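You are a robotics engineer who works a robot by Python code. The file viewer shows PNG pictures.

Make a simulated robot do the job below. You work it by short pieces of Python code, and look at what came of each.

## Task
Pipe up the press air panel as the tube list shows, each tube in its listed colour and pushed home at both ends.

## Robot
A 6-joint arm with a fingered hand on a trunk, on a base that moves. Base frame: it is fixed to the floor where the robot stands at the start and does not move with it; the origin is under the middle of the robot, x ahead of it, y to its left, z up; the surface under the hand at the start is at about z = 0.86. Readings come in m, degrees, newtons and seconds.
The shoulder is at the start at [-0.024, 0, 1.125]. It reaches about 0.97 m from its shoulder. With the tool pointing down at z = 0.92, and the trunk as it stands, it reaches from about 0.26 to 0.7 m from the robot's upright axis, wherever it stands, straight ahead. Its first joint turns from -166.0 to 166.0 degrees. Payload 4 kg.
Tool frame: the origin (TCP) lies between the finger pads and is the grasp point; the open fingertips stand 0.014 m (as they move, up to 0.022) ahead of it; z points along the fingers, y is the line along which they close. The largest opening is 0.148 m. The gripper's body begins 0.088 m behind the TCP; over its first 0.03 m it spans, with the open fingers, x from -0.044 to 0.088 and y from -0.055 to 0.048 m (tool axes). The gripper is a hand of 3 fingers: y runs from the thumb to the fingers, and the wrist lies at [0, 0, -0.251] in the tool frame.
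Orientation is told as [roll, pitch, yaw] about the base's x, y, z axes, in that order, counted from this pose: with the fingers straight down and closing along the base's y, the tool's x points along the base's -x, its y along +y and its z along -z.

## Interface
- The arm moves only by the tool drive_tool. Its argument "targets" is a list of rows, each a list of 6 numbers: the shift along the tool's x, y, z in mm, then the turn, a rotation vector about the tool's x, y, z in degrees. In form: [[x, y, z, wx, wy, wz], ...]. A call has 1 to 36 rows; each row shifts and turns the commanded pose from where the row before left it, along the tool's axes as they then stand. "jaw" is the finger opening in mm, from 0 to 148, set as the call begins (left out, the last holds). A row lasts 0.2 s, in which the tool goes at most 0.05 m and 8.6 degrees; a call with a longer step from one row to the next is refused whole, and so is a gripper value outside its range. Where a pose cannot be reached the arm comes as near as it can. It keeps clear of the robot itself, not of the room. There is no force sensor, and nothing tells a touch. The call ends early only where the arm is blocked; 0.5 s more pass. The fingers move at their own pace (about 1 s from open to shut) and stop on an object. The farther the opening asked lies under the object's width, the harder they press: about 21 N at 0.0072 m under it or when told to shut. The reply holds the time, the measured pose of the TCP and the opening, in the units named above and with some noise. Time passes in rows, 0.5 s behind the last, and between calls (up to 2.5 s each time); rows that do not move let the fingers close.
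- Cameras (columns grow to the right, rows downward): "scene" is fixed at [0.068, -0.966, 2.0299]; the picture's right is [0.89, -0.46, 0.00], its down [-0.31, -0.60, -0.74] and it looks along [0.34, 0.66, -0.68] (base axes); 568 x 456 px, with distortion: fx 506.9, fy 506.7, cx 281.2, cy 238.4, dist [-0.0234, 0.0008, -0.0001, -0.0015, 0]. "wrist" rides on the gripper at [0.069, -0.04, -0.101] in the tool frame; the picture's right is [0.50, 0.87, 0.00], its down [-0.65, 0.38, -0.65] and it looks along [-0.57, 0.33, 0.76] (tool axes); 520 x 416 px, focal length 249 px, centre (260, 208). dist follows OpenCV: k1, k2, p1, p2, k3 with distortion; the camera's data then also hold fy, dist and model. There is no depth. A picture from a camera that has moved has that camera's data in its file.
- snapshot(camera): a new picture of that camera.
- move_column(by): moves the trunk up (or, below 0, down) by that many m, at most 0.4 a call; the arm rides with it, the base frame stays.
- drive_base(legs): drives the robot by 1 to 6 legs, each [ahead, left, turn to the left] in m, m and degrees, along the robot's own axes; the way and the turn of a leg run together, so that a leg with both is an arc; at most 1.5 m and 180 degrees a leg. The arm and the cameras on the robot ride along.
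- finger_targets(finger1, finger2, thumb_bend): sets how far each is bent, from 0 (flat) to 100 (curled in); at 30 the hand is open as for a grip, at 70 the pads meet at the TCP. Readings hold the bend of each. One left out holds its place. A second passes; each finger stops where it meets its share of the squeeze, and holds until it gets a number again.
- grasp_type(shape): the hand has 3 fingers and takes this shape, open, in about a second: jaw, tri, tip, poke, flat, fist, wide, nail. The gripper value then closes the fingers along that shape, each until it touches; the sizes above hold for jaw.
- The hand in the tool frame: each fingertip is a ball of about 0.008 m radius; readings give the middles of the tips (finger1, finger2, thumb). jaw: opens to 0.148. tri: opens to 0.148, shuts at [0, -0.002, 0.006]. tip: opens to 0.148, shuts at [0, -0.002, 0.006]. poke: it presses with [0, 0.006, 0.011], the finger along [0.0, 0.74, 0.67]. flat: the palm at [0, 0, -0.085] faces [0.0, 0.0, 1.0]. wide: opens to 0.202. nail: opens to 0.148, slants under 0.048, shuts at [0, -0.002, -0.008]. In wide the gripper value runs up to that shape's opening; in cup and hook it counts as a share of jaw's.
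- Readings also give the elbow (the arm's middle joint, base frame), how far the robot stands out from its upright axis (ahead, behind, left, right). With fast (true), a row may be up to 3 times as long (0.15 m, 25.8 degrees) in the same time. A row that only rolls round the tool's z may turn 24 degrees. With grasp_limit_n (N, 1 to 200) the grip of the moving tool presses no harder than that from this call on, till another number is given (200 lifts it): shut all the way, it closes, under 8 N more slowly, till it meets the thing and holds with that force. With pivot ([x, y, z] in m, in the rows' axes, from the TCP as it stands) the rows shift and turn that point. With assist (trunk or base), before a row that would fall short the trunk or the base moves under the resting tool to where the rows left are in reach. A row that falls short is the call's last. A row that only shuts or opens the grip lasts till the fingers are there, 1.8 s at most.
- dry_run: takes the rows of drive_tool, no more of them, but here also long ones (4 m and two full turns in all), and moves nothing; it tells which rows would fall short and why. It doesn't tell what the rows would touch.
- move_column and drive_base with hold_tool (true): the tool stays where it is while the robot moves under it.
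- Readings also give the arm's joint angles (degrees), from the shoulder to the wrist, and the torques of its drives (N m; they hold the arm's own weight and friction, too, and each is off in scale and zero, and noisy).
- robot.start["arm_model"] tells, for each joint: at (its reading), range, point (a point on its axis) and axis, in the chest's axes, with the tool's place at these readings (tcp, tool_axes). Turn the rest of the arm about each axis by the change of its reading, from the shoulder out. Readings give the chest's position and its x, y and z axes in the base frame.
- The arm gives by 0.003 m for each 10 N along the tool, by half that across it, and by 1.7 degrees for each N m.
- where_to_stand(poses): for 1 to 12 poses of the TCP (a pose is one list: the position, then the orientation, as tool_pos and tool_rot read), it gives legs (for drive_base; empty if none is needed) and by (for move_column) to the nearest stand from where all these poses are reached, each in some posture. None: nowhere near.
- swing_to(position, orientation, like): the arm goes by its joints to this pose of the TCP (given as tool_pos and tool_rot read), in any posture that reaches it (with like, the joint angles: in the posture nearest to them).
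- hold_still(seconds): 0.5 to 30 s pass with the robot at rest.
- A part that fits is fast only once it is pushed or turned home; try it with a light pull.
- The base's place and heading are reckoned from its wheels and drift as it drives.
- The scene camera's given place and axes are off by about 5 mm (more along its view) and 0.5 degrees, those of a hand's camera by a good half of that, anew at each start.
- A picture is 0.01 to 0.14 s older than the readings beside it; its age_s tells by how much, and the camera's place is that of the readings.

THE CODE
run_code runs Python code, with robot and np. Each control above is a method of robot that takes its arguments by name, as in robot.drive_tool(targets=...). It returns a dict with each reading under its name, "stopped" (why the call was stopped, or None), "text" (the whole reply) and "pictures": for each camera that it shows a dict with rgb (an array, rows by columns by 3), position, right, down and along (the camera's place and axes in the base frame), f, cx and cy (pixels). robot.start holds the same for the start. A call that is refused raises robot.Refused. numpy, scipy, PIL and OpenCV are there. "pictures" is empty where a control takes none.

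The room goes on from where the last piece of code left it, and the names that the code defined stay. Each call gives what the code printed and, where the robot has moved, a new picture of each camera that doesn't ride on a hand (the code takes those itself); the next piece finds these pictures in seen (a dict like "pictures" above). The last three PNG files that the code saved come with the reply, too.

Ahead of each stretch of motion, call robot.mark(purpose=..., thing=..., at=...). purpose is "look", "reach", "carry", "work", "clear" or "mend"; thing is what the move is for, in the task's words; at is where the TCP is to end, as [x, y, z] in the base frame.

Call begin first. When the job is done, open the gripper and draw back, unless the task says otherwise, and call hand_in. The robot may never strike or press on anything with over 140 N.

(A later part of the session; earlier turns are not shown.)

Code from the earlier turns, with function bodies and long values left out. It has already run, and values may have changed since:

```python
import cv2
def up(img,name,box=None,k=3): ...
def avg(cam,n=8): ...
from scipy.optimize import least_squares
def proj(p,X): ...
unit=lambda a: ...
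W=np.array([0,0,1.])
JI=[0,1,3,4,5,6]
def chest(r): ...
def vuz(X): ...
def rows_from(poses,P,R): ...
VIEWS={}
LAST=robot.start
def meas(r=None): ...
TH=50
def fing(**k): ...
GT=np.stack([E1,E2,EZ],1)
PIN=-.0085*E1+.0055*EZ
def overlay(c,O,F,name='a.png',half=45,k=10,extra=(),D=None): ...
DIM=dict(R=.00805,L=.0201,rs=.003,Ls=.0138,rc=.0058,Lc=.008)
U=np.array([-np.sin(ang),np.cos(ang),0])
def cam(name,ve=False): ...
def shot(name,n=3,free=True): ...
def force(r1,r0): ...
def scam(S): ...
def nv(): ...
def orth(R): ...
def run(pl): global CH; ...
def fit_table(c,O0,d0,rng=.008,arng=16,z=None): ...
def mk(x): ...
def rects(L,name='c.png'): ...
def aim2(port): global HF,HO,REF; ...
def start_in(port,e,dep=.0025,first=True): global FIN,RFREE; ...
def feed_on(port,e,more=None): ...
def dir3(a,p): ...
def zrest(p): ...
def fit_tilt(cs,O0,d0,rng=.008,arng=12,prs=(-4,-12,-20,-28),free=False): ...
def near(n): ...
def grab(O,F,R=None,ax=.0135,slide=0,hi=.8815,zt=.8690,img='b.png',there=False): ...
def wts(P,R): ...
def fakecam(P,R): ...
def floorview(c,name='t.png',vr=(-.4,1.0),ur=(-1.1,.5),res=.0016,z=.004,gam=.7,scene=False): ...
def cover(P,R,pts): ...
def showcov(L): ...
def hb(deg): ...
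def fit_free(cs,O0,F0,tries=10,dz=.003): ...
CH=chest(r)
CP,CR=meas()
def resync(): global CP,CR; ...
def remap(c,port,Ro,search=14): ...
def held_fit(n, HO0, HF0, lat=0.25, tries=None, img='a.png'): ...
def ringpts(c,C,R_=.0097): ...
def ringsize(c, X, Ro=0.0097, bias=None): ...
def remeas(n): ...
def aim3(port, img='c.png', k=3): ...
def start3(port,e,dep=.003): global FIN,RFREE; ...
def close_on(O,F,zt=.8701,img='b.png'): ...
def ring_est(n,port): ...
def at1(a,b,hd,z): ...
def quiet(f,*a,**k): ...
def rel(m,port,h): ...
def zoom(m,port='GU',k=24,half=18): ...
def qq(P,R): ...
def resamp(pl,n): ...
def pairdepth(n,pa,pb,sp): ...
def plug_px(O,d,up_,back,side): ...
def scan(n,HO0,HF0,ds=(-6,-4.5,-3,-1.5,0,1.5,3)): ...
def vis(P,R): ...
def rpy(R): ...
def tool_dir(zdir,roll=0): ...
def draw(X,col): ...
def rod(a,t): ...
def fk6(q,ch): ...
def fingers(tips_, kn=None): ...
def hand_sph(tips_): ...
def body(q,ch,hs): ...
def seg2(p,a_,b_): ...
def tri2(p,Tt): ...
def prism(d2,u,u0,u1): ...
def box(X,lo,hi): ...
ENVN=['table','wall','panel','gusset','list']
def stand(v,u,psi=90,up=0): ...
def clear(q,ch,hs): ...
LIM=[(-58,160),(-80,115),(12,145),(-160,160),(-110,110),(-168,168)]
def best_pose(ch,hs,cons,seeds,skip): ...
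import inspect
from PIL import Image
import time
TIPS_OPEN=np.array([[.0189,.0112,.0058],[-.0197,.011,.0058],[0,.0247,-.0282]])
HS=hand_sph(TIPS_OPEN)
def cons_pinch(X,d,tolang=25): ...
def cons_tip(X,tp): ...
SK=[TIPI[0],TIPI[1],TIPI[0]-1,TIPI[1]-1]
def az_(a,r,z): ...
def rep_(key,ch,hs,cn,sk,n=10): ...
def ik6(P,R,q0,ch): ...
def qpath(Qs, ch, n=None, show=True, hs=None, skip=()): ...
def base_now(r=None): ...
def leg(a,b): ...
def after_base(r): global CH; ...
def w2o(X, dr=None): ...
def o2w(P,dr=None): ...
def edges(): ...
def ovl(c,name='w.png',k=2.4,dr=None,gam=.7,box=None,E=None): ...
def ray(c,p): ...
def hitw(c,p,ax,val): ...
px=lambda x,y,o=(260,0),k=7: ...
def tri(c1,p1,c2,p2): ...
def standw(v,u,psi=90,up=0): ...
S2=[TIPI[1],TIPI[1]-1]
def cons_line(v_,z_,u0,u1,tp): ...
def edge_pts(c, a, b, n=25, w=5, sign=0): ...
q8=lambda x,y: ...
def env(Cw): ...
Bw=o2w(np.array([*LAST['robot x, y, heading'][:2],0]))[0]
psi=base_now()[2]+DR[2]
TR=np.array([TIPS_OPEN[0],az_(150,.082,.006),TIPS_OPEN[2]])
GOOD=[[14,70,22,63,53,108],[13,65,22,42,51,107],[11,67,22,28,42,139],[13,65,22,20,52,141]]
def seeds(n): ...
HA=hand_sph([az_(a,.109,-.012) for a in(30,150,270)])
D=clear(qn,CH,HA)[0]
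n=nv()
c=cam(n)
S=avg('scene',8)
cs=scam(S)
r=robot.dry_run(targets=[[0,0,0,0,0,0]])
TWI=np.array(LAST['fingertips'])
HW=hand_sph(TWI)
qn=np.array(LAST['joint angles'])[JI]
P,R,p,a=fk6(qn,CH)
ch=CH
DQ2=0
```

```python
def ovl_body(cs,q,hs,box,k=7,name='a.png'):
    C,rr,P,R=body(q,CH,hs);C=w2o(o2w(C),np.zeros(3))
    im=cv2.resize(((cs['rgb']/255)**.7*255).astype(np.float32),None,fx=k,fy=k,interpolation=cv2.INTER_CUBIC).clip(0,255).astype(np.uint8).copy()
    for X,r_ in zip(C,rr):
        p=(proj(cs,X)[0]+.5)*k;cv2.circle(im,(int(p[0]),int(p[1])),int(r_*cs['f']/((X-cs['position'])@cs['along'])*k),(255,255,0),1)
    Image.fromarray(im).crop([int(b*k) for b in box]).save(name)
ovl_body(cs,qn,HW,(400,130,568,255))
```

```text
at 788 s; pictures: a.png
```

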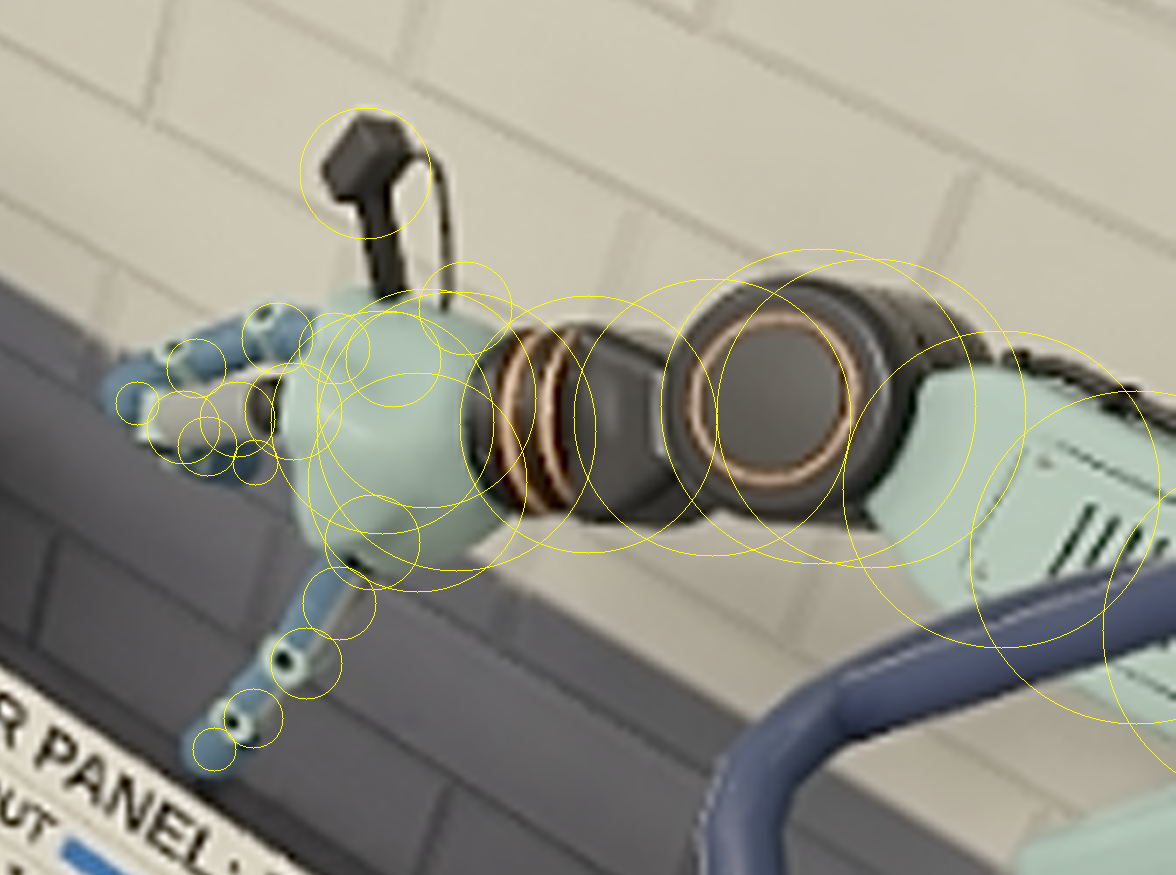

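```python
def plan_q(qa,qb,hs,N=7,want=.035,skip=(),init=None,wq=(2,1.2,1,.45,.7,.3),extra=None):
    qa,qb=np.array(qa,float),np.array(qb,float);wq=np.array(wq)
    Q0=np.linspace(qa,qb,N+2) if init is None else np.array([np.interp(np.linspace(0,len(init)+1,N+2),np.arange(len(init)+2),np.array([qa,*init,qb],float)[:,k]) for k in range(6)]).T
    def f(x):
        Q=np.r_[[qa],x.reshape(N,6),[qb]];o=[(np.diff(Q,2,axis=0)*wq).ravel()*.6,(np.diff(Q,axis=0)*wq).ravel()*.15]
        for q in np.r_[Q[1:-1],.5*(Q[1:]+Q[:-1])]:
            D,C,P,R=clear(q,CH,hs);D=D.copy();D[list(skip),0]=1;e=np.maximum(want-D.min(1),0)*1000;o.append(e*e*.03)
            if extra: o.append(extra(q,P,R))
        return np.concatenate(o)
    lo=np.tile([l[0] for l in LIM],N);hi=np.tile([l[1] for l in LIM],N)
    s=least_squares(f,np.clip(Q0[1:-1].ravel(),lo+.01,hi-.01),bounds=(lo,hi),max_nfev=40);return np.r_[[qa],s.x.reshape(N,6),[qb]]
LIM[2]=(24,145)
def pose_near(cn,hs,sk,q_,want=.03):
    # pose that meets cn with good clearance, near q_
    q_=np.array(q_,float)
    def f(q):
        D,C,P,R=clear(q,CH,hs);D=D.copy();D[list(sk),0]=1;e=np.maximum(want-D.min(1),0)*1000;a,b=cn(P,R)
        return np.r_[a*3000,np.minimum(b,0)*3000,e*e*.03,(q-q_)*[.3,.2,.1,.12,.15,.12]]
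    lo=np.array([l[0] for l in LIM]);hi=np.array([l[1] for l in LIM]);q=least_squares(f,np.clip(q_,lo+.01,hi-.01),bounds=(lo,hi)).x
    D,C,P,R=clear(q,CH,hs);D=D.copy();D[list(sk),0]=1;print(np.round(q,1),'tcp',o2w(P)[0].round(3),'z',vuz(R[:,2]).round(2),dict(zip(ENVN,np.round(D.min(0)*1000).astype(int).tolist())));return q
qD=pose_near(cons_tip(w2o((.736,-.097,.870))[0],TWI[1]),HW,S2,[13,68,25,70,39,103])
qC=pose_near(cons_tip(w2o((.765,-.097,.905))[0],TWI[1]),HW,S2,qD)
t0=time.time();qn,_=ik6(CP,CR,qn,CH)
Q=plan_q(qn,qC,HW,init=[[18,5,100,35,15,100],[16,45,55,45,15,110],[14,62,28,55,22,110]]);print(time.time()-t0)
pl,QQ=qpath(Q,CH,hs=HW);print(robot.dry_run(targets=rows_from(pl[:36],CP,CR))['text'])
```

```text
[ 13.2  69.2  24.   72.1  40.7 100.7] tcp [ 0.81  -0.025  0.909] z [-0.44  0.8  -0.4 ] {'table': 24, 'wall': 46, 'panel': 26, 'gusset': 8, 'list': 35}
[14.8 65.7 24.  68.8 41.7 99.2] tcp [ 0.834 -0.026  0.954] z [-0.41  0.82 -0.4 ] {'table': 65, 'wall': 28, 'panel': 55, 'gusset': 28, 'list': 35}
15.232677221298218
[  5 -23 106  28  29 100] [ 0.733 -0.407  1.292] clear {'table': 217, 'wall': 182, 'panel': 179, 'gusset': 246, 'list': 47}
[  7 -20 100  33  30  99] [ 0.735 -0.38   1.321] clear {'table': 217, 'wall': 175, 'panel': 156, 'gusset': 235, 'list': 74}
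[  8 -15  93  39  31  98] [ 0.739 -0.348  1.357] clear {'table': 216, 'wall': 166, 'panel': 140, 'gusset': 232, 'list': 107}
[ 10 -10  84  46  32  97] [ 0.746 -0.314  1.397] clear {'table': 216, 'wall': 153, 'panel': 139, 'gusset': 214, 'list': 145}
[12 -3 73 55 33 95] [ 0.757 -0.271  1.442] clear {'table': 215, 'wall': 135, 'panel': 100, 'gusset': 198, 'list': 160}
[15  5 60 66 34 93] [ 0.774 -0.228  1.482] clear {'table': 214, 'wall': 111, 'panel': 96, 'gusset': 201, 'list': 133}
[17 16 47 77 36 91] [ 0.798 -0.181  1.496] clear {'table': 213, 'wall': 81, 'panel': 108, 'gusset': 203, 'list': 95}
[19 27 36 85 37 89] [ 0.821 -0.136  1.471] clear {'table': 213, 'wall': 53, 'panel': 98, 'gusset': 183, 'list': 57}
[19 36 29 90 38 88] [ 0.839 -0.094  1.414] clear {'table': 213, 'wall': 32, 'panel': 72, 'gusset': 144, 'list': 28}
[19 43 26 92 38 88] [ 0.846 -0.063  1.348] clear {'table': 203, 'wall': 24, 'panel': 67, 'gusset': 109, 'list': 16}
[18 48 26 93 39 88] [ 0.845 -0.04   1.279] clear {'table': 192, 'wall': 22, 'panel': 64, 'gusset': 93, 'list': 13}
[17 53 25 93 39 88] [ 0.842 -0.022  1.21 ] clear {'table': 181, 'wall': 23, 'panel': 60, 'gusset': 81, 'list': 18}
[16 58 24 93 39 89] [ 0.837 -0.01   1.144] clear {'table': 166, 'wall': 25, 'panel': 54, 'gusset': 72, 'list': 23}
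[15 62 24 92 39 90] [ 0.829 -0.005  1.081] clear {'table': 155, 'wall': 29, 'panel': 46, 'gusset': 59, 'list': 30}
[15 65 24 90 39 91] [ 0.821 -0.004  1.024] clear {'table': 111, 'wall': 34, 'panel': 39, 'gusset': 52, 'list': 34}
[14 67 24 84 40 93] [ 0.816 -0.008  0.977] clear {'table': 65, 'wall': 35, 'panel': 37, 'gusset': 38, 'list': 36}
[15 67 24 76 41 97] [ 0.818 -0.016  0.957] clear {'table': 43, 'wall': 32, 'panel': 45, 'gusset': 33, 'list': 36}
[15 66 24 69 42 99] [ 0.824 -0.022  0.954] clear {'table': 37, 'wall': 28, 'panel': 55, 'gusset': 28, 'list': 35}
[15 66 24 69 42 99] [ 0.824 -0.022  0.954] clear {'table': 37, 'wall': 28, 'panel': 55, 'gusset': 28, 'list': 35}
rows 35 max step 36.8 4.5
every row is in reach
fingertips at the last pose, as now bent (base frame): [[0.825, 0.165, 0.942], [0.759, 0.066, 0.905], [0.837, 0.12, 0.944]]
at 788 s; pictures: scene
```

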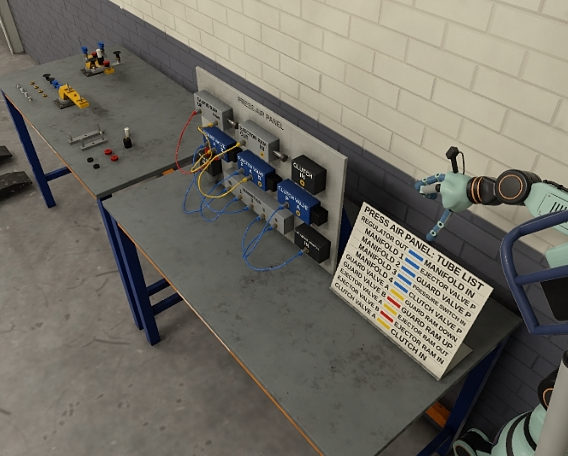

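```python
Q=plan_q(qn,qC,HW,init=[[14,-5,100,40,22,100],[18,25,75,55,22,100],[17,50,45,70,28,100]],extra=lambda q,P,R:np.array([max(P[2]-1.29,0)*150]))
pl,QQ=qpath(Q,CH,hs=HW);print(robot.dry_run(targets=rows_from(pl[:36],CP,CR))['text'])
```

```text
[  6 -22 107  29  30  99] [ 0.735 -0.405  1.28 ] clear {'table': 217, 'wall': 178, 'panel': 177, 'gusset': 240, 'list': 36}
[  9 -16 101  38  32  94] [ 0.746 -0.367  1.283] clear {'table': 216, 'wall': 161, 'panel': 147, 'gusset': 210, 'list': 38}
[13 -9 93 48 34 89] [ 0.765 -0.317  1.286] clear {'table': 215, 'wall': 135, 'panel': 118, 'gusset': 178, 'list': 40}
[16  1 84 59 35 85] [ 0.788 -0.259  1.291] clear {'table': 214, 'wall': 103, 'panel': 105, 'gusset': 157, 'list': 45}
[18 11 73 70 36 81] [ 0.815 -0.195  1.293] clear {'table': 213, 'wall': 71, 'panel': 71, 'gusset': 103, 'list': 53}
[19 23 62 79 37 80] [ 0.838 -0.132  1.269] clear {'table': 213, 'wall': 45, 'panel': 75, 'gusset': 66, 'list': 72}
[18 33 54 84 37 80] [ 0.851 -0.086  1.217] clear {'table': 213, 'wall': 29, 'panel': 81, 'gusset': 53, 'list': 36}
[18 41 49 86 37 81] [ 0.853 -0.06   1.148] clear {'table': 207, 'wall': 24, 'panel': 80, 'gusset': 42, 'list': 16}
[17 48 45 87 37 82] [ 0.852 -0.041  1.079] clear {'table': 154, 'wall': 22, 'panel': 76, 'gusset': 36, 'list': 10}
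[16 55 40 87 37 84] [ 0.847 -0.028  1.014] clear {'table': 95, 'wall': 23, 'panel': 69, 'gusset': 31, 'list': 18}
[15 62 33 83 38 89] [ 0.833 -0.019  0.961] clear {'table': 47, 'wall': 29, 'panel': 55, 'gusset': 32, 'list': 30}
[15 65 28 76 40 95] [ 0.825 -0.019  0.95 ] clear {'table': 35, 'wall': 29, 'panel': 51, 'gusset': 30, 'list': 35}
[15 66 24 69 42 99] [ 0.824 -0.022  0.954] clear {'table': 37, 'wall': 28, 'panel': 55, 'gusset': 28, 'list': 35}
[15 66 24 69 42 99] [ 0.824 -0.022  0.954] clear {'table': 37, 'wall': 28, 'panel': 55, 'gusset': 28, 'list': 35}
rows 25 max step 36.8 4.4
every row is in reach
fingertips at the last pose, as now bent (base frame): [[0.825, 0.166, 0.942], [0.758, 0.066, 0.905], [0.837, 0.12, 0.944]]
at 788 s; pictures: scene
```

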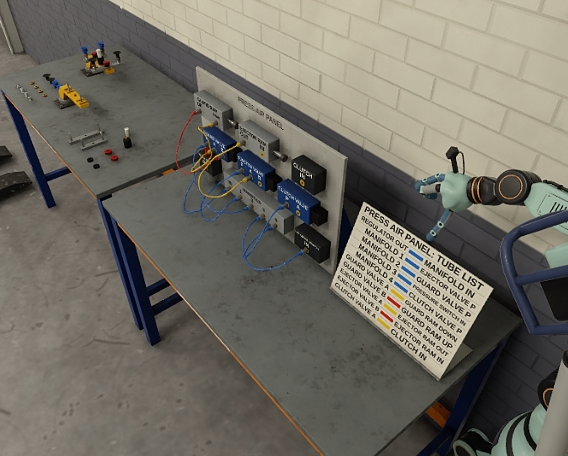

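```python
r_=VIEWS['W333']['r'];P,R,p,a=fk6(np.array(r_['joint angles'])[JI],chest(r_))
for nm,i,pp,pe in(('shoulder',1,(146,594),(118,563)),('elbow',2,(323,330),(302,303)),('wrist',4,(530,147),(512,128))):
    d=ray(cs,(pp[0]/2-.5,pp[1]/2-.5));s_=np.linalg.lstsq(np.stack([a[i],-d],1),cs['position']-p[i],rcond=None)[0];print(nm,'half width',s_[0].round(3),'miss',np.linalg.norm(p[i]+s_[0]*a[i]-cs['position']-s_[1]*d).round(4),'mm per px(2x)',round(s_[1]/cs['f']/2*1000,2))
```

```text
shoulder half width -0.055 miss 0.006 mm per px(2x) 1.28
elbow half width -0.041 miss 0.0042 mm per px(2x) 1.2
wrist half width 0.026 miss 0.0018 mm per px(2x) 1.3
at 788 s; pictures: none, as the robot has not moved
```

```python
pl,QQ=qpath(Q,CH,n=32,show=False)
r=run(pl);print(r['trunk travel left (down, up)'],r['chest position'])
def tipw(i=1,r=None): P,R=meas(r);return o2w(P+R@np.array((r or LAST)['fingertips'][i]))[0]
print('tip',tipw())
n=nv();shot(n,8);c=cam(n);ovl(c,gam=.55);print(n)
```

```text
t 795.2 stop None tcp [ 0.8246 -0.0223  0.9554] err mm [ 1.  -0.7  1. ] deg [ 0.   -0.19  0.02] q [14.8 65.5 24.5 69.  41.5 98.8] tq [  1.25 -27.95  -8.53   0.85  -0.07   0.08] bend [62.0, 4.0, 98.0] op 0.034
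[-0.175, 0.142] [0.9348, -0.7757, 1.0304]
tip [ 0.7661 -0.0977  0.9058]
W339
at 795 s; pictures: scene, w.png
```

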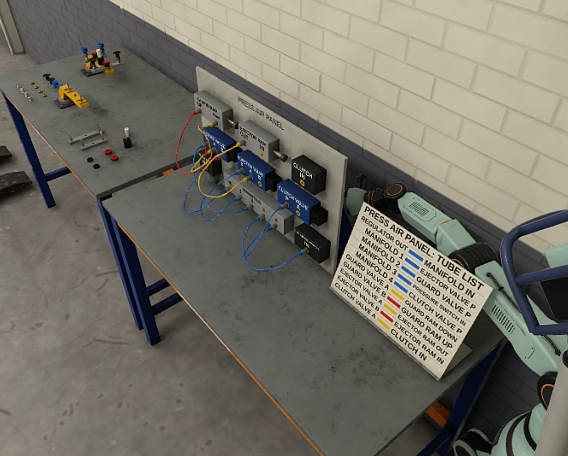

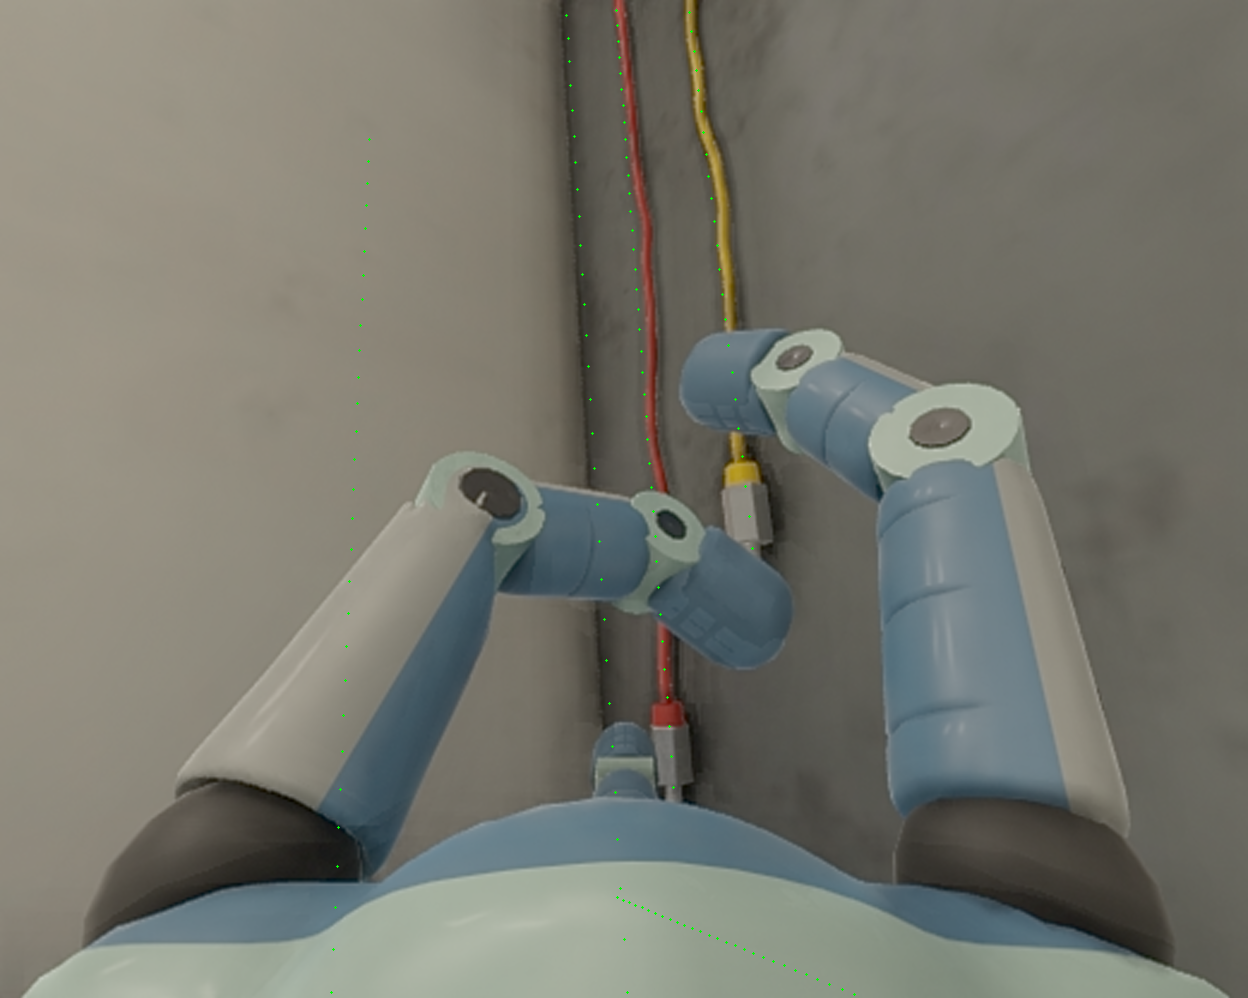

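```python
p24=lambda x,y:px(x,y,(0,0),2.4)
for nm,a_,b_ in(('red',(675,787),(667,704)),('yel',(750,543),(741,464))): print(nm,hitw(c,p24(*a_),2,.8677).round(4),hitw(c,p24(*b_),2,.8677).round(4))
print('panel foot',hitw(c,p24(600,700),2,.86).round(3),hitw(c,p24(562,20),2,.86).round(3))
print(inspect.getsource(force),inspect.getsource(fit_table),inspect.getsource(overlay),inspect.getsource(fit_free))
qs=[qC];
for X in((.740,-.100,.893),(.734,-.100,.872),(.76,-.100,.871),(.80,-.100,.871),(.84,-.100,.871),(.87,-.100,.871)):
    qs.append(pose_near(cons_tip(w2o(X)[0],TWI[1]),HW,S2,qs[-1],want=.025))
```

```text
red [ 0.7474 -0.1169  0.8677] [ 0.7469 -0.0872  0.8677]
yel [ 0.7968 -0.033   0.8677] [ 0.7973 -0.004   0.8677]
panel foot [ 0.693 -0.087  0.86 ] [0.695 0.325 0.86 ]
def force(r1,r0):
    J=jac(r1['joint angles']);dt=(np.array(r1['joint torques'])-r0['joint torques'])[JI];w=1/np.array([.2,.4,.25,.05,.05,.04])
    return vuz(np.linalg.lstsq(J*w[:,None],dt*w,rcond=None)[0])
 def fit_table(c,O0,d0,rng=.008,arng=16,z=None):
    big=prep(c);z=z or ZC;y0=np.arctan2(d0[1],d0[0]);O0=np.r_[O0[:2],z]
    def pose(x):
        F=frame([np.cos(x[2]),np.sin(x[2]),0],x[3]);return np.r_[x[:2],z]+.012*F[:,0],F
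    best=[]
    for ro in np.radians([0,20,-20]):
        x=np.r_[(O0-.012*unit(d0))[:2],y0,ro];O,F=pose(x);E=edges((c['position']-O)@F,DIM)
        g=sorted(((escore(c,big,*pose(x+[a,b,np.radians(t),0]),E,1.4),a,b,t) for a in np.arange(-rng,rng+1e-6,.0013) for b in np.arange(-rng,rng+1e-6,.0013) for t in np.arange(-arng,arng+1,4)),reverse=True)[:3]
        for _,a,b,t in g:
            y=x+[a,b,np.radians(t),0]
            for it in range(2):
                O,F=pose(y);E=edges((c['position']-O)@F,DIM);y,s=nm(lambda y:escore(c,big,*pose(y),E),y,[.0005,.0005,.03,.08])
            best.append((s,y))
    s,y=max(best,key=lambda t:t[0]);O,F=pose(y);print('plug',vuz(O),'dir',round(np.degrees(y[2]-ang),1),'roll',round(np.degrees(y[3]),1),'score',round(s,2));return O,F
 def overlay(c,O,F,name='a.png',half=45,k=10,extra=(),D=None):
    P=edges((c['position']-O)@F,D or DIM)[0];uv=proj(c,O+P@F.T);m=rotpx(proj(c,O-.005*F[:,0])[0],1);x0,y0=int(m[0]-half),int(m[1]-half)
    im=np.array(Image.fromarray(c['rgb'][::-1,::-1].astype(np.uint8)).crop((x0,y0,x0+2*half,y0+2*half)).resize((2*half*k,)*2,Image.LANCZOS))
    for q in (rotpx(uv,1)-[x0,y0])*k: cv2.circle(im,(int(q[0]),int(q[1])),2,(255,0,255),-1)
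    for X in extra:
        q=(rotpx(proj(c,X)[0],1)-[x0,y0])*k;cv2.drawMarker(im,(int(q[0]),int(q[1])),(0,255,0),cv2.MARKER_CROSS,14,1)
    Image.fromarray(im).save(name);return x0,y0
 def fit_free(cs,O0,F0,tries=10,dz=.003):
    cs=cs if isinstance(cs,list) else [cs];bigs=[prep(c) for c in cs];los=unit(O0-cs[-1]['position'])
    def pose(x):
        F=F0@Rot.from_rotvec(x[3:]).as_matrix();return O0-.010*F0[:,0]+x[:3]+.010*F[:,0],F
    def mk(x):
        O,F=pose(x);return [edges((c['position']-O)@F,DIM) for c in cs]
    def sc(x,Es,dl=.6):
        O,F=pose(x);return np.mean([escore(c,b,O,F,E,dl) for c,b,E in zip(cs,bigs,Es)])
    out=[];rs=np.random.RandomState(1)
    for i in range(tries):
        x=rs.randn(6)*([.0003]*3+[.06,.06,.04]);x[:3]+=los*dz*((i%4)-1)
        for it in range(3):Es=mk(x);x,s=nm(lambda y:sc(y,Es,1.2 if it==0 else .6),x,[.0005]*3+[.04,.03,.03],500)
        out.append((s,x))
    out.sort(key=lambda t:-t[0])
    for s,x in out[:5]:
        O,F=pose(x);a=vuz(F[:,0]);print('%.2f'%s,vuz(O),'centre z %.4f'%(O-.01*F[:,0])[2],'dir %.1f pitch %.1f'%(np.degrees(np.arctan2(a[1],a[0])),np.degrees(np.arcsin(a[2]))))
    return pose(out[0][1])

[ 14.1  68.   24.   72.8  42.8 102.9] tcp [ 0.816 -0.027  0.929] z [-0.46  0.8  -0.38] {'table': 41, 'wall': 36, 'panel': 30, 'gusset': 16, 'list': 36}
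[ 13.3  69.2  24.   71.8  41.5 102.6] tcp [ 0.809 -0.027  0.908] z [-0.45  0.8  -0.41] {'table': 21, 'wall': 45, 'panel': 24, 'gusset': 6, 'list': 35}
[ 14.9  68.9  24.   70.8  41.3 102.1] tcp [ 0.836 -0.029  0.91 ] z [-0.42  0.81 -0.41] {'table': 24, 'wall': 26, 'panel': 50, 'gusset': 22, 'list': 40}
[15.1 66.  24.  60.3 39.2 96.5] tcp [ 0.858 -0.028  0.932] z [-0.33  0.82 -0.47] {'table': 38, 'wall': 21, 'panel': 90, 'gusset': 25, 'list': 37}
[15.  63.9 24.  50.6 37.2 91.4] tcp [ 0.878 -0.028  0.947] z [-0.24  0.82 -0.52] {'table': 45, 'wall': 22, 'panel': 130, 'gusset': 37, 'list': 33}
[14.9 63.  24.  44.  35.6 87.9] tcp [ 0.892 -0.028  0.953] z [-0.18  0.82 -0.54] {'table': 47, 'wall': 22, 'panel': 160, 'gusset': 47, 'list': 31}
at 795 s; pictures: none, as the robot has not moved
```

```python
import linecache,ast,re,types
ks=sorted([k for k in linecache.cache if re.fullmatch(r'<?code\d+>?',k)],key=lambda k:int(re.sub(r'\D','',k)));print(len(ks),ks[:2],ks[-2:])
SRC={int(re.sub(r'\D','',k)):''.join(linecache.cache[k][2]) for k in ks}
first=[i for i in SRC if 'inspect.getsource(o) if callable(o)' in SRC[i]][0];print('this context begins at',first)
olddef={};oldvar={};newn=set()
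def targets(node):
    out=set()
    for nd in node:
        if isinstance(nd,(ast.FunctionDef,)): out.add(nd.name);continue
        for x in ast.walk(nd):
            if isinstance(x,ast.Name) and isinstance(x.ctx,ast.Store): out.add(x.id)
    return out
for i in sorted(SRC):
    try: tr_=ast.parse(SRC[i])
    except Exception: continue
    if i<first:
        for nd in tr_.body:
            if isinstance(nd,ast.FunctionDef): olddef[nd.name]=(i,ast.get_source_segment(SRC[i],nd))
    else: newn|=targets(tr_.body)
print('functions overwritten',[k for k in olddef if k in newn and not(isinstance(globals().get(k),types.FunctionType) and int(re.sub(r'\D','',globals()[k].__code__.co_filename))<first)])
import dis
def gl(co):
    o={x.argval for x in dis.get_instructions(co) if x.opname=='LOAD_GLOBAL'}
    for c_ in co.co_consts:
        if isinstance(c_,types.CodeType): o|=gl(c_)
    return o
use={}
for k,(i,src) in olddef.items():
    for g_ in gl(compile(src,'x','exec')):
        if g_ in newn: use.setdefault(g_,[]).append(k)
print(use)
```

```text
395 ['code0', 'code1'] ['code393', 'code394']
this context begins at 363
functions overwritten ['ray', 'tri', 'f', 'edges', 'nm', 'px', 'g', 'env']
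{'ray': ['onz', 'tri', 'onplane', 'ringedge'], 'cs': ['f', 'draw'], 'edges': ['overlay', 'fit_table', 'fit_hand', 'fit_port', 'refit', 'mk', 'polish', 'fit_tilt', 'fit_free', 'held_fit', 'scan'], 'nm': ['fit_table', 'fit_hand', 'fit_port', 'refit', 'polish', 'fit_tilt', 'fit_free', 'held_fit', 'scan'], 'c': ['res', 'mk', 'sc'], 'k': ['draw'], 'env': ['clear']}
at 795 s; pictures: none, as the robot has not moved
```

```python
env_edges,ray_n,tri_n=edges,ray,tri
for k_ in('edges','nm','ray','tri'):
    i,src=olddef[k_];print(i,src,'\n');exec(compile(src,'restored','exec'),globals())
def hitw(c,p,ax,val):
    a=o2w(c['position'])[0];b=o2w(c['position']+ray_n(c,p))[0];return a+(b-a)*(val-a[ax])/(b[ax]-a[ax])
exec(inspect.getsource(ovl).replace('edges()','env_edges()'),globals())
print(DIM,PIN,GT.round(3),TH)
c=cam('W339');Oy,Fy=fit_table(c,w2o((.7968,-.033,.8677))[0],-U,.004,12);overlay(c,Oy,Fy,k=8);print(o2w(Oy))
```

```text
34 def edges(c,D,keep=None):
    # c: camera position in the plug frame (flats left and right); returns points, tangents, weights
    P=[];Tn=[];Wt=[]
    def line(a,b,n,w):
        for s in (np.arange(n)+.5)/n:P.append(a+(b-a)*s);Tn.append(unit(b-a));Wt.append(w)
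    hv=[np.array([0,np.cos(t),np.sin(t)])*D['R'] for t in np.radians(30+60*np.arange(7))];ex=np.array([1.,0,0])
    for i in range(6):
        line(hv[i],hv[i]-ex*D['L'],10,1);line(hv[i],hv[i+1],5,1);line(hv[i]-ex*D['L'],hv[i+1]-ex*D['L'],5,1)
    ph=np.arctan2(c[2],c[1]);rho=np.hypot(c[1],c[2])
    for r,a0,a1,n,w in((D['rs'],0,D['Ls']-.0012,9,1.5),(D['rc'],-D['L'],-D['L']-D['Lc'],5,1)):
        for sg in(-1,1):
            t=ph+sg*np.arccos(min(1,r/rho));o=np.array([0,np.cos(t),np.sin(t)])*r;line(o+ex*a0,o+ex*a1,n,w)
    for r,a,n,w in((D['rs']-.0007,D['Ls'],14,1.5),(D['rc'],-D['L'],24,1),(D['rc'],-D['L']-D['Lc'],24,1)):
        for t in np.arange(n)*2*np.pi/n:P.append(np.array([a,r*np.cos(t),r*np.sin(t)]));Tn.append(np.array([0,-np.sin(t),np.cos(t)]));Wt.append(w)
    P,Tn,Wt=np.array(P),np.array(Tn),np.array(Wt)
    if keep is None:
        dv=c-P;dv/=np.linalg.norm(dv,axis=1)[:,None];S=P[:,None]+dv[:,None]*np.arange(.0005,.03,.0005)[None,:,None];keep=~inside(S,D).any(1)
    return P[keep],Tn[keep],Wt[keep],keep 

34 def nm(f,x0,st,it=400):
    x0=np.array(x0,float);st=np.array(st,float)
    s=minimize(lambda y:-f(x0+y*st),np.zeros(len(x0)),method='Nelder-Mead',options=dict(initial_simplex=np.r_[np.zeros((1,len(x0))),np.eye(len(x0))],xatol=.01,fatol=1e-4,maxfev=it));return x0+s.x*st,-s.fun 

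3 def ray(p,u,v):
    if 'dist' in p:
        K=np.array([[p['f'],0,p['cx']],[0,p.get('fy',p['f']),p['cy']],[0,0,1]])
        x,y=cv2.undistortPoints(np.array([[[u,v]]],float),K,np.array(p['dist'],float))[0,0]
    else: x,y=(u-p['cx'])/p['f'],(v-p['cy'])/p['f']
    d=x*p['right']+y*p['down']+p['along']; return d/np.linalg.norm(d) 

3 def tri(obs):
    A=np.zeros((3,3));b=np.zeros(3)
    for p,u,v in obs:
        d=ray(p,u,v);M=np.eye(3)-np.outer(d,d);A+=M;b+=M@p['position']
    X=np.linalg.solve(A,b)
    return X,[np.round(proj(p,X)[0]-[u,v],1) for p,u,v in obs] 

{'R': 0.00805, 'L': 0.0201, 'rs': 0.003, 'Ls': 0.0138, 'rc': 0.0058, 'Lc': 0.008} [0.     0.0085 0.0055] [[ 0.  1.  0.]
 [-1.  0.  0.]
 [ 0.  0.  1.]] 50
plug [ 0.7865 -0.0294  0.8677] dir -89.0 roll 1.5 score 5.92
[[ 0.797  -0.0331  0.8677]]
at 795 s; pictures: a.png
```

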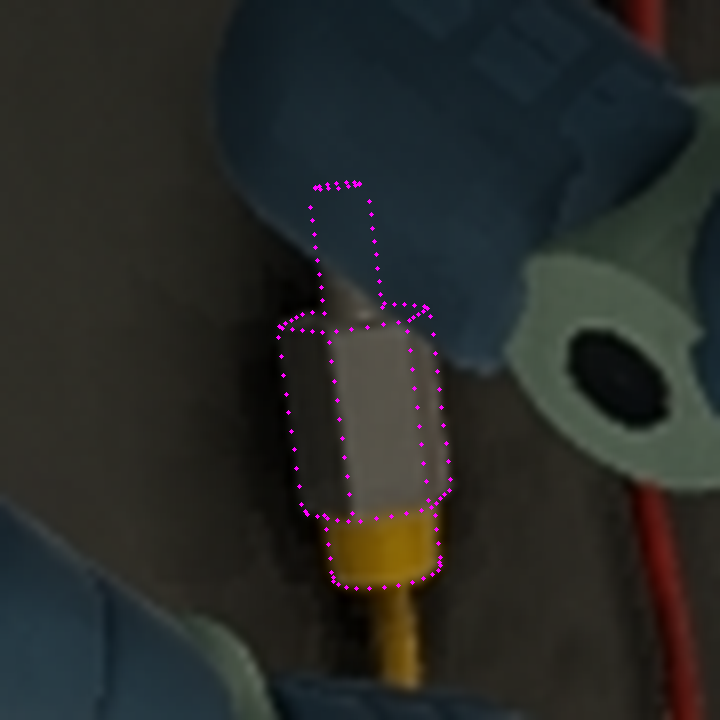

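```python
def qnow(): return ik6(CP,CR,np.array(LAST['joint angles'])[JI],CH)[0]
def qline(Qs,ns):
    out=[]
    for a,b,n_ in zip(Qs[:-1],Qs[1:],ns): out+=[a+(b-a)*s for s in np.arange(1,n_+1)/n_]
    return [(lambda o:(o[0],orth(o[1])))(fk6(q,CH)) for q in out],np.array(out)
qs=[qnow()]
for X in((.738,-.101,.893),(.733,-.101,.880),(.733,-.101,.8712),(.76,-.101,.8712),(.785,-.101,.8712)):
    qs.append(pose_near(cons_tip(w2o(X)[0],TWI[1]),HW,S2,qs[-1],want=.022))
pl,QQ=qline(qs,[4,2,2,5,4])
print([o2w(P+R@TWI[1])[0].round(4).tolist() for P,R in pl[::2]])
robot.mark(purpose='work',thing='red tube: rake it out from the corner behind the panel',at=pl[-1][0].tolist())
r0=LAST;r=run(pl);print('tip',tipw(),r['fingertips'][1],force(r,r0))
n=nv();shot(n,6);c=cam(n);ovl(c,gam=.55,E=[]);print(n)
```

```text
[ 13.9  67.8  24.   72.3  42.9 102.3] tcp [ 0.812 -0.028  0.93 ] z [-0.46  0.8  -0.39] {'table': 43, 'wall': 38, 'panel': 28, 'gusset': 14, 'list': 35}
[ 13.5  68.8  24.   72.2  42.3 103.3] tcp [ 0.809 -0.028  0.914] z [-0.46  0.8  -0.4 ] {'table': 27, 'wall': 43, 'panel': 23, 'gusset': 8, 'list': 35}
[ 13.2  69.2  24.   71.2  41.7 103.3] tcp [ 0.808 -0.027  0.906] z [-0.45  0.79 -0.41] {'table': 20, 'wall': 45, 'panel': 23, 'gusset': 5, 'list': 35}
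[ 14.8  68.8  24.   69.9  41.4 102.7] tcp [ 0.835 -0.029  0.91 ] z [-0.42  0.81 -0.42] {'table': 24, 'wall': 26, 'panel': 50, 'gusset': 21, 'list': 40}
[15.4 67.2 24.  64.7 40.3 99.8] tcp [ 0.853 -0.029  0.922] z [-0.37  0.81 -0.45] {'table': 34, 'wall': 19, 'panel': 75, 'gusset': 24, 'list': 39}
[[0.7581, -0.0979, 0.9018], [0.7446, -0.1, 0.8958], [0.7355, -0.101, 0.8865], [0.733, -0.101, 0.8756], [0.7384, -0.1009, 0.8712], [0.7492, -0.1009, 0.8712], [0.76, -0.101, 0.8712], [0.7722, -0.101, 0.8709], [0.785, -0.101, 0.8712]]
t 799.3 stop None tcp [ 0.843  -0.0264  0.9214] err mm [ 0.7 -1.5 -0.5] deg [-0.02 -0.18  0.01] q [15.4 66.8 25.1 65.3 39.9 98.9] tq [  1.34 -28.3   -7.93   0.69  -0.18   0.07] bend [62.0, 4.0, 98.0] op 0.0336
tip [ 0.7858 -0.1026  0.8705] [-0.0956, 0.0551, -0.0115] [ 0.3121  0.5277 -0.7572]
W340
at 799 s; pictures: scene, w.png
```

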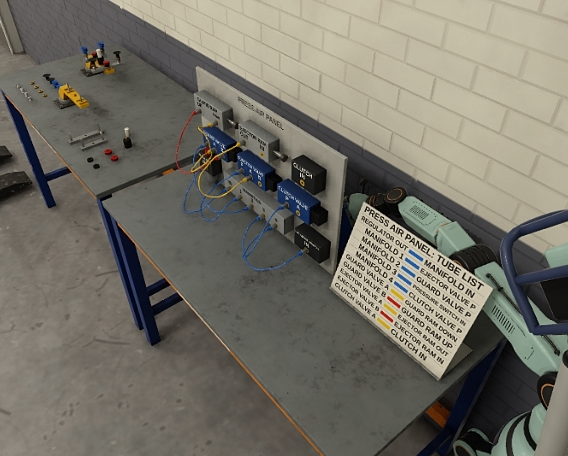

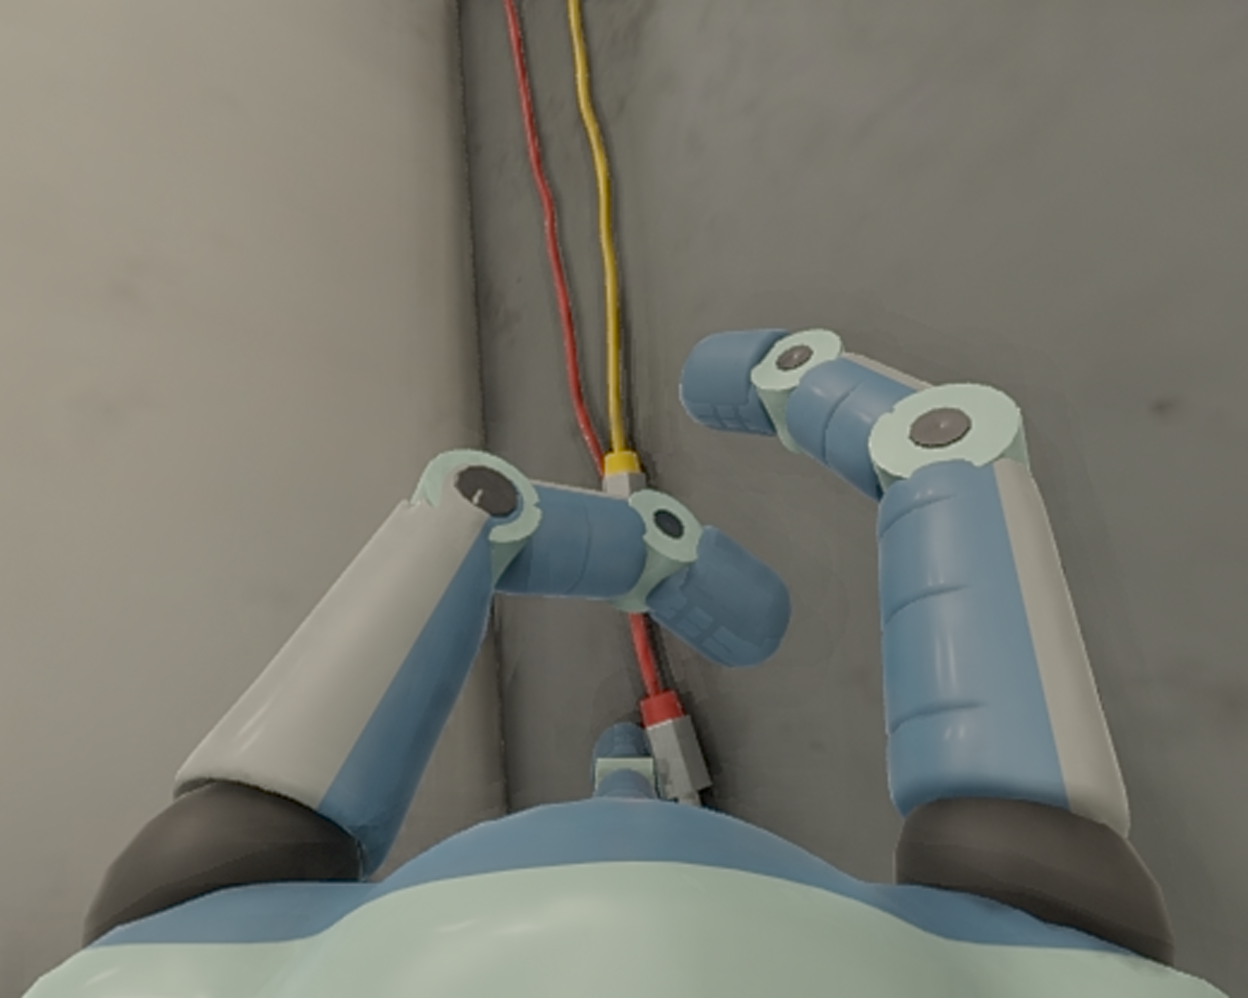

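```python
print('red',hitw(c,p24(686,792),2,.8677).round(4),hitw(c,p24(658,697),2,.8677).round(4),'yel collar',hitw(c,p24(621,455),2,.8677).round(4))
qs=[qnow()]
for X in((.81,-.099,.8712),(.832,-.096,.8712)):
    qs.append(pose_near(cons_tip(w2o(X)[0],TWI[1]),HW,S2,qs[-1],want=.024))
pl,QQ=qline(qs,[4,4])
r0=LAST;r=run(pl);print('tip',tipw(),r['fingertips'][1],force(r,r0))
n=nv();shot(n,6);c=cam(n);ovl(c,gam=.55,E=[]);print(n)
```

```text
red [ 0.8078 -0.1134  0.8677] [ 0.8011 -0.0863  0.8677] yel collar [ 0.7979 -0.0047  0.8677]
[15.1 65.5 24.  57.8 38.3 96.2] tcp [ 0.865 -0.028  0.936] z [-0.3   0.82 -0.49] {'table': 40, 'wall': 21, 'panel': 100, 'gusset': 27, 'list': 36}
[15.1 64.5 24.  53.  36.4 93.4] tcp [ 0.877 -0.026  0.944] z [-0.25  0.83 -0.5 ] {'table': 43, 'wall': 21, 'panel': 122, 'gusset': 36, 'list': 35}
t 801.6 stop None tcp [ 0.8673 -0.0206  0.9431] err mm [ 0.8  0.1 -1. ] deg [-0.05 -0.16  0.22] q [15.1 64.6 24.1 53.3 36.5 92.8] tq [  1.35 -28.56  -7.91   0.62  -0.46   0.08] bend [62.0, 4.0, 100.0] op 0.0315
tip [ 0.8333 -0.0961  0.8702] [-0.0956, 0.0551, -0.0115] [ 0.4122  1.9472 -0.4642]
W341
at 802 s; pictures: scene, w.png
```

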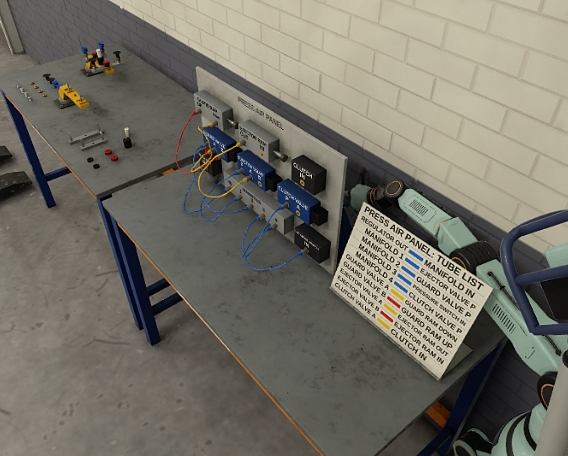

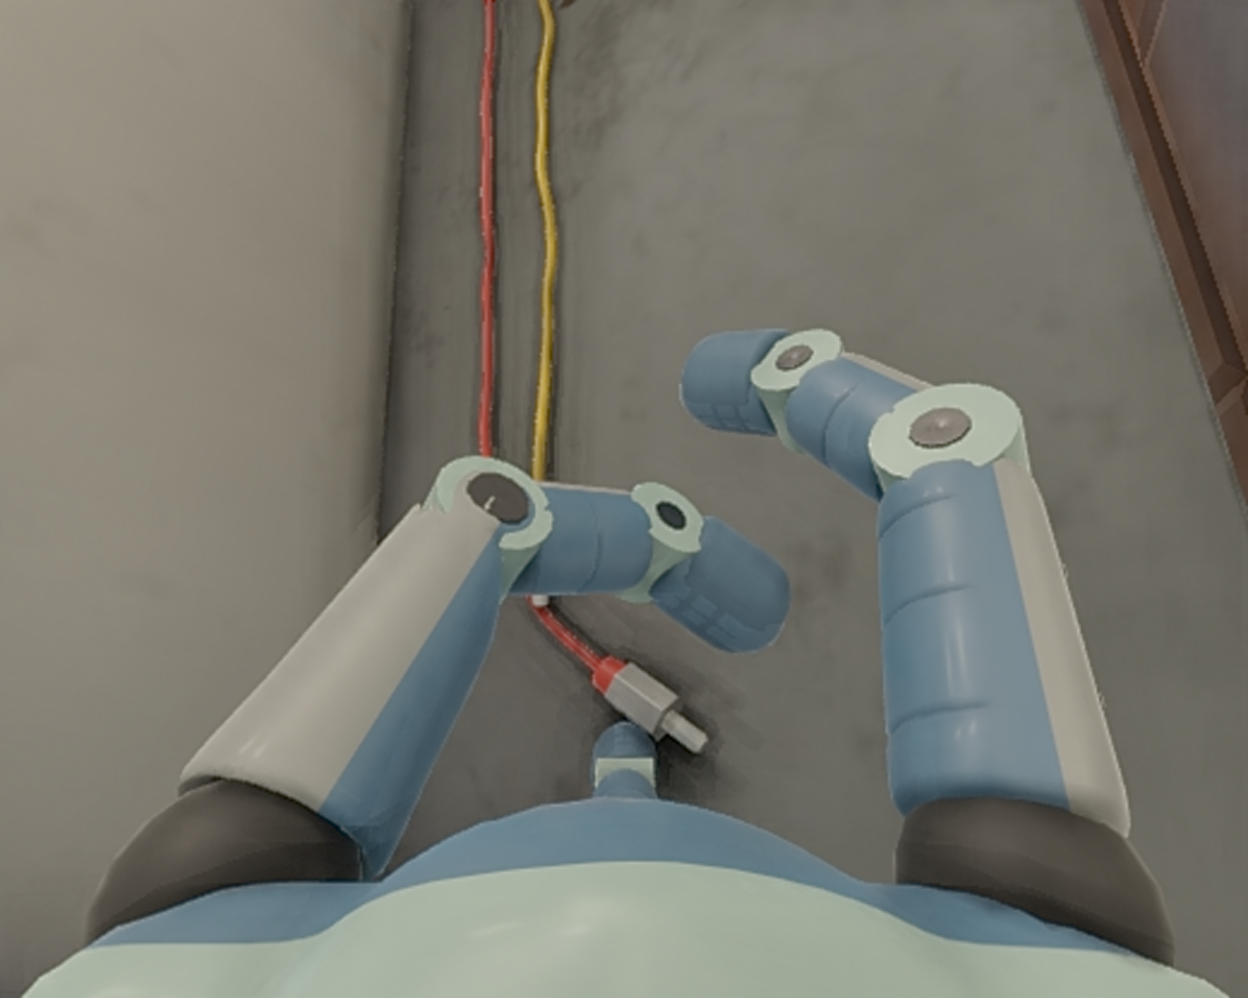

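```python
a_=hitw(c,p24(668,718),2,.8677);b_=hitw(c,p24(600,669),2,.8677);print(a_,b_)
Or,Fr=fit_table(c,w2o(a_)[0],unit(w2o(a_)[0]-w2o(b_)[0]),.004,12);overlay(c,Or,Fr,k=8);print(o2w(Or))
def cons_pin(X,d,tol=8,tilt=5):
    mid=TIPS_OPEN[:2].mean(0)
    def f(P,R): return (P+R@mid-X)*20,np.array([np.sin(np.radians(tol))-abs(R[:,0]@d),np.sin(np.radians(tilt))-abs(R[2,0])])
    return f
qR=pose_near(cons_pin(Or-.011*Fr[:,0]+.001*W,Fr[:,0]),HS,SK,[12,65,25,45,50,110],want=.02)
qs=[qnow()]
for X in((.822,-.092,.892),(.785,-.04,.896),(.774,-.023,.886),(.774,-.022,.8712),(.80,-.022,.8712),(.835,-.02,.8712)):
    qs.append(pose_near(cons_tip(w2o(X)[0],TWI[1]),HW,S2,qs[-1],want=.022))
```

```text
[ 0.8474 -0.0867  0.8677] [ 0.8226 -0.0708  0.8677]
plug [ 0.8376 -0.0825  0.8677] dir -33.2 roll -23.8 score 8.56
[[ 0.8473 -0.087   0.8677]]
[19.2 71.2 24.  73.1 59.  79.5] tcp [ 0.838 -0.082  0.881] z [-0.62  0.66 -0.43] {'table': -3, 'wall': -26, 'panel': 114, 'gusset': -2, 'list': 58}
[14.7 63.2 24.  54.1 36.7 93.9] tcp [ 0.868 -0.023  0.965] z [-0.26  0.84 -0.48] {'table': 63, 'wall': 27, 'panel': 112, 'gusset': 38, 'list': 30}
[11.4 65.8 24.  64.3 22.6 97.6] tcp [0.857 0.009 0.965] z [-0.16  0.93 -0.34] {'table': 59, 'wall': 62, 'panel': 75, 'gusset': 49, 'list': 19}
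[ 10.3  68.   24.   70.4  17.  100.8] tcp [0.86  0.017 0.944] z [-0.1   0.94 -0.31] {'table': 45, 'wall': 56, 'panel': 64, 'gusset': 37, 'list': 19}
[ 10.1  69.1  24.   71.   15.7 101.1] tcp [0.861 0.016 0.928] z [-0.09  0.94 -0.32] {'table': 30, 'wall': 55, 'panel': 64, 'gusset': 30, 'list': 21}
[ 11.4  68.9  24.1  70.2  15.  100.5] tcp [0.886 0.014 0.931] z [-0.05  0.95 -0.32] {'table': 31, 'wall': 35, 'panel': 90, 'gusset': 48, 'list': 28}
[12.4 68.4 24.  67.  12.4 97.4] tcp [0.914 0.013 0.942] z [ 0.01  0.95 -0.31] {'table': 34, 'wall': 20, 'panel': 125, 'gusset': 67, 'list': 31}
at 802 s; pictures: a.png
```

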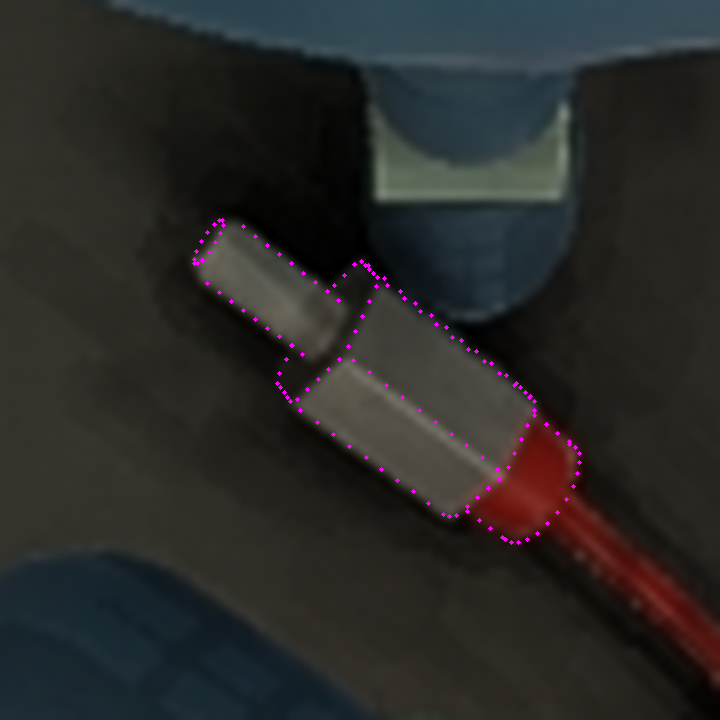

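```python
qs=[qnow()]
for X,sd in(((.826,-.098,.886),None),((.812,-.075,.899),None),((.783,-.032,.897),[11,66,24,62,22,90]),((.772,-.014,.885),[10,67,24,62,16,90]),((.772,-.013,.8712),None),((.80,-.013,.8712),None),((.828,-.014,.8712),None)):
    qs.append(pose_near(cons_tip(w2o(X)[0],TWI[1]),HW,S2,qs[-1] if sd is None else sd,want=.022))
pl,QQ=qline(qs,[2,2,4,2,2,5,5])
print([o2w(P+R@TWI[1])[0].round(3).tolist() for P,R in pl[::2]]);print(np.abs(np.array(rows_from(pl,CP,CR))).max(0))
robot.mark(purpose='work',thing='yellow tube: rake it out from behind the gusset',at=pl[-1][0].tolist())
r0=LAST;r=run(pl);print('tip',tipw(),r['fingertips'][1],force(r,r0))
n=nv();shot(n,6);c=cam(n);ovl(c,gam=.55,E=[]);print(n)
```

```text
[15.  63.4 24.  53.2 37.9 93.8] tcp [ 0.871 -0.027  0.958] z [-0.27  0.83 -0.5 ] {'table': 58, 'wall': 23, 'panel': 116, 'gusset': 35, 'list': 32}
[13.7 63.4 24.  56.2 32.5 94.2] tcp [ 0.863 -0.012  0.974] z [-0.24  0.87 -0.43] {'table': 68, 'wall': 39, 'panel': 102, 'gusset': 48, 'list': 25}
[11.1 66.3 24.  69.2 20.6 93.8] tcp [0.857 0.014 0.966] z [-0.15  0.94 -0.31] {'table': 59, 'wall': 63, 'panel': 73, 'gusset': 48, 'list': 18}
[ 9.8 68.7 24.  75.4 13.9 98.6] tcp [0.861 0.02  0.941] z [-0.07  0.95 -0.29] {'table': 42, 'wall': 55, 'panel': 62, 'gusset': 31, 'list': 17}
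[ 9.6 69.9 24.  76.8 12.8 99.4] tcp [0.864 0.019 0.924] z [-0.06  0.95 -0.3 ] {'table': 28, 'wall': 52, 'panel': 62, 'gusset': 25, 'list': 20}
[11.1 69.7 24.2 76.  12.  98.8] tcp [0.891 0.016 0.927] z [-0.02  0.95 -0.3 ] {'table': 29, 'wall': 30, 'panel': 90, 'gusset': 44, 'list': 28}
[12.  69.  24.  72.7 10.8 95.3] tcp [0.912 0.015 0.938] z [ 0.02  0.96 -0.29] {'table': 32, 'wall': 20, 'panel': 118, 'gusset': 60, 'list': 30}
[[0.829, -0.097, 0.879], [0.819, -0.086, 0.892], [0.803, -0.063, 0.899], [0.789, -0.042, 0.898], [0.777, -0.023, 0.891], [0.772, -0.013, 0.878], [0.778, -0.013, 0.871], [0.789, -0.013, 0.871], [0.8, -0.013, 0.871], [0.811, -0.013, 0.871], [0.822, -0.014, 0.871]]
[ 5.4503 12.2751  7.5742  1.5944  2.3733  5.6214]
t 806.6 stop None tcp [0.9004 0.0191 0.9355] err mm [-0.3 -1.3 -2.2] deg [-0.03  0.08 -0.09] q [12.  68.6 25.2 77.  10.6 91. ] tq [  1.45 -28.28  -8.02   0.27  -0.22   0.  ] bend [62.0, 4.0, 97.0] op 0.0331
tip [ 0.8276 -0.0152  0.8691] [-0.0956, 0.0551, -0.0115] [-0.8629 -6.7638  0.5312]
W342
at 807 s; pictures: scene, w.png
```

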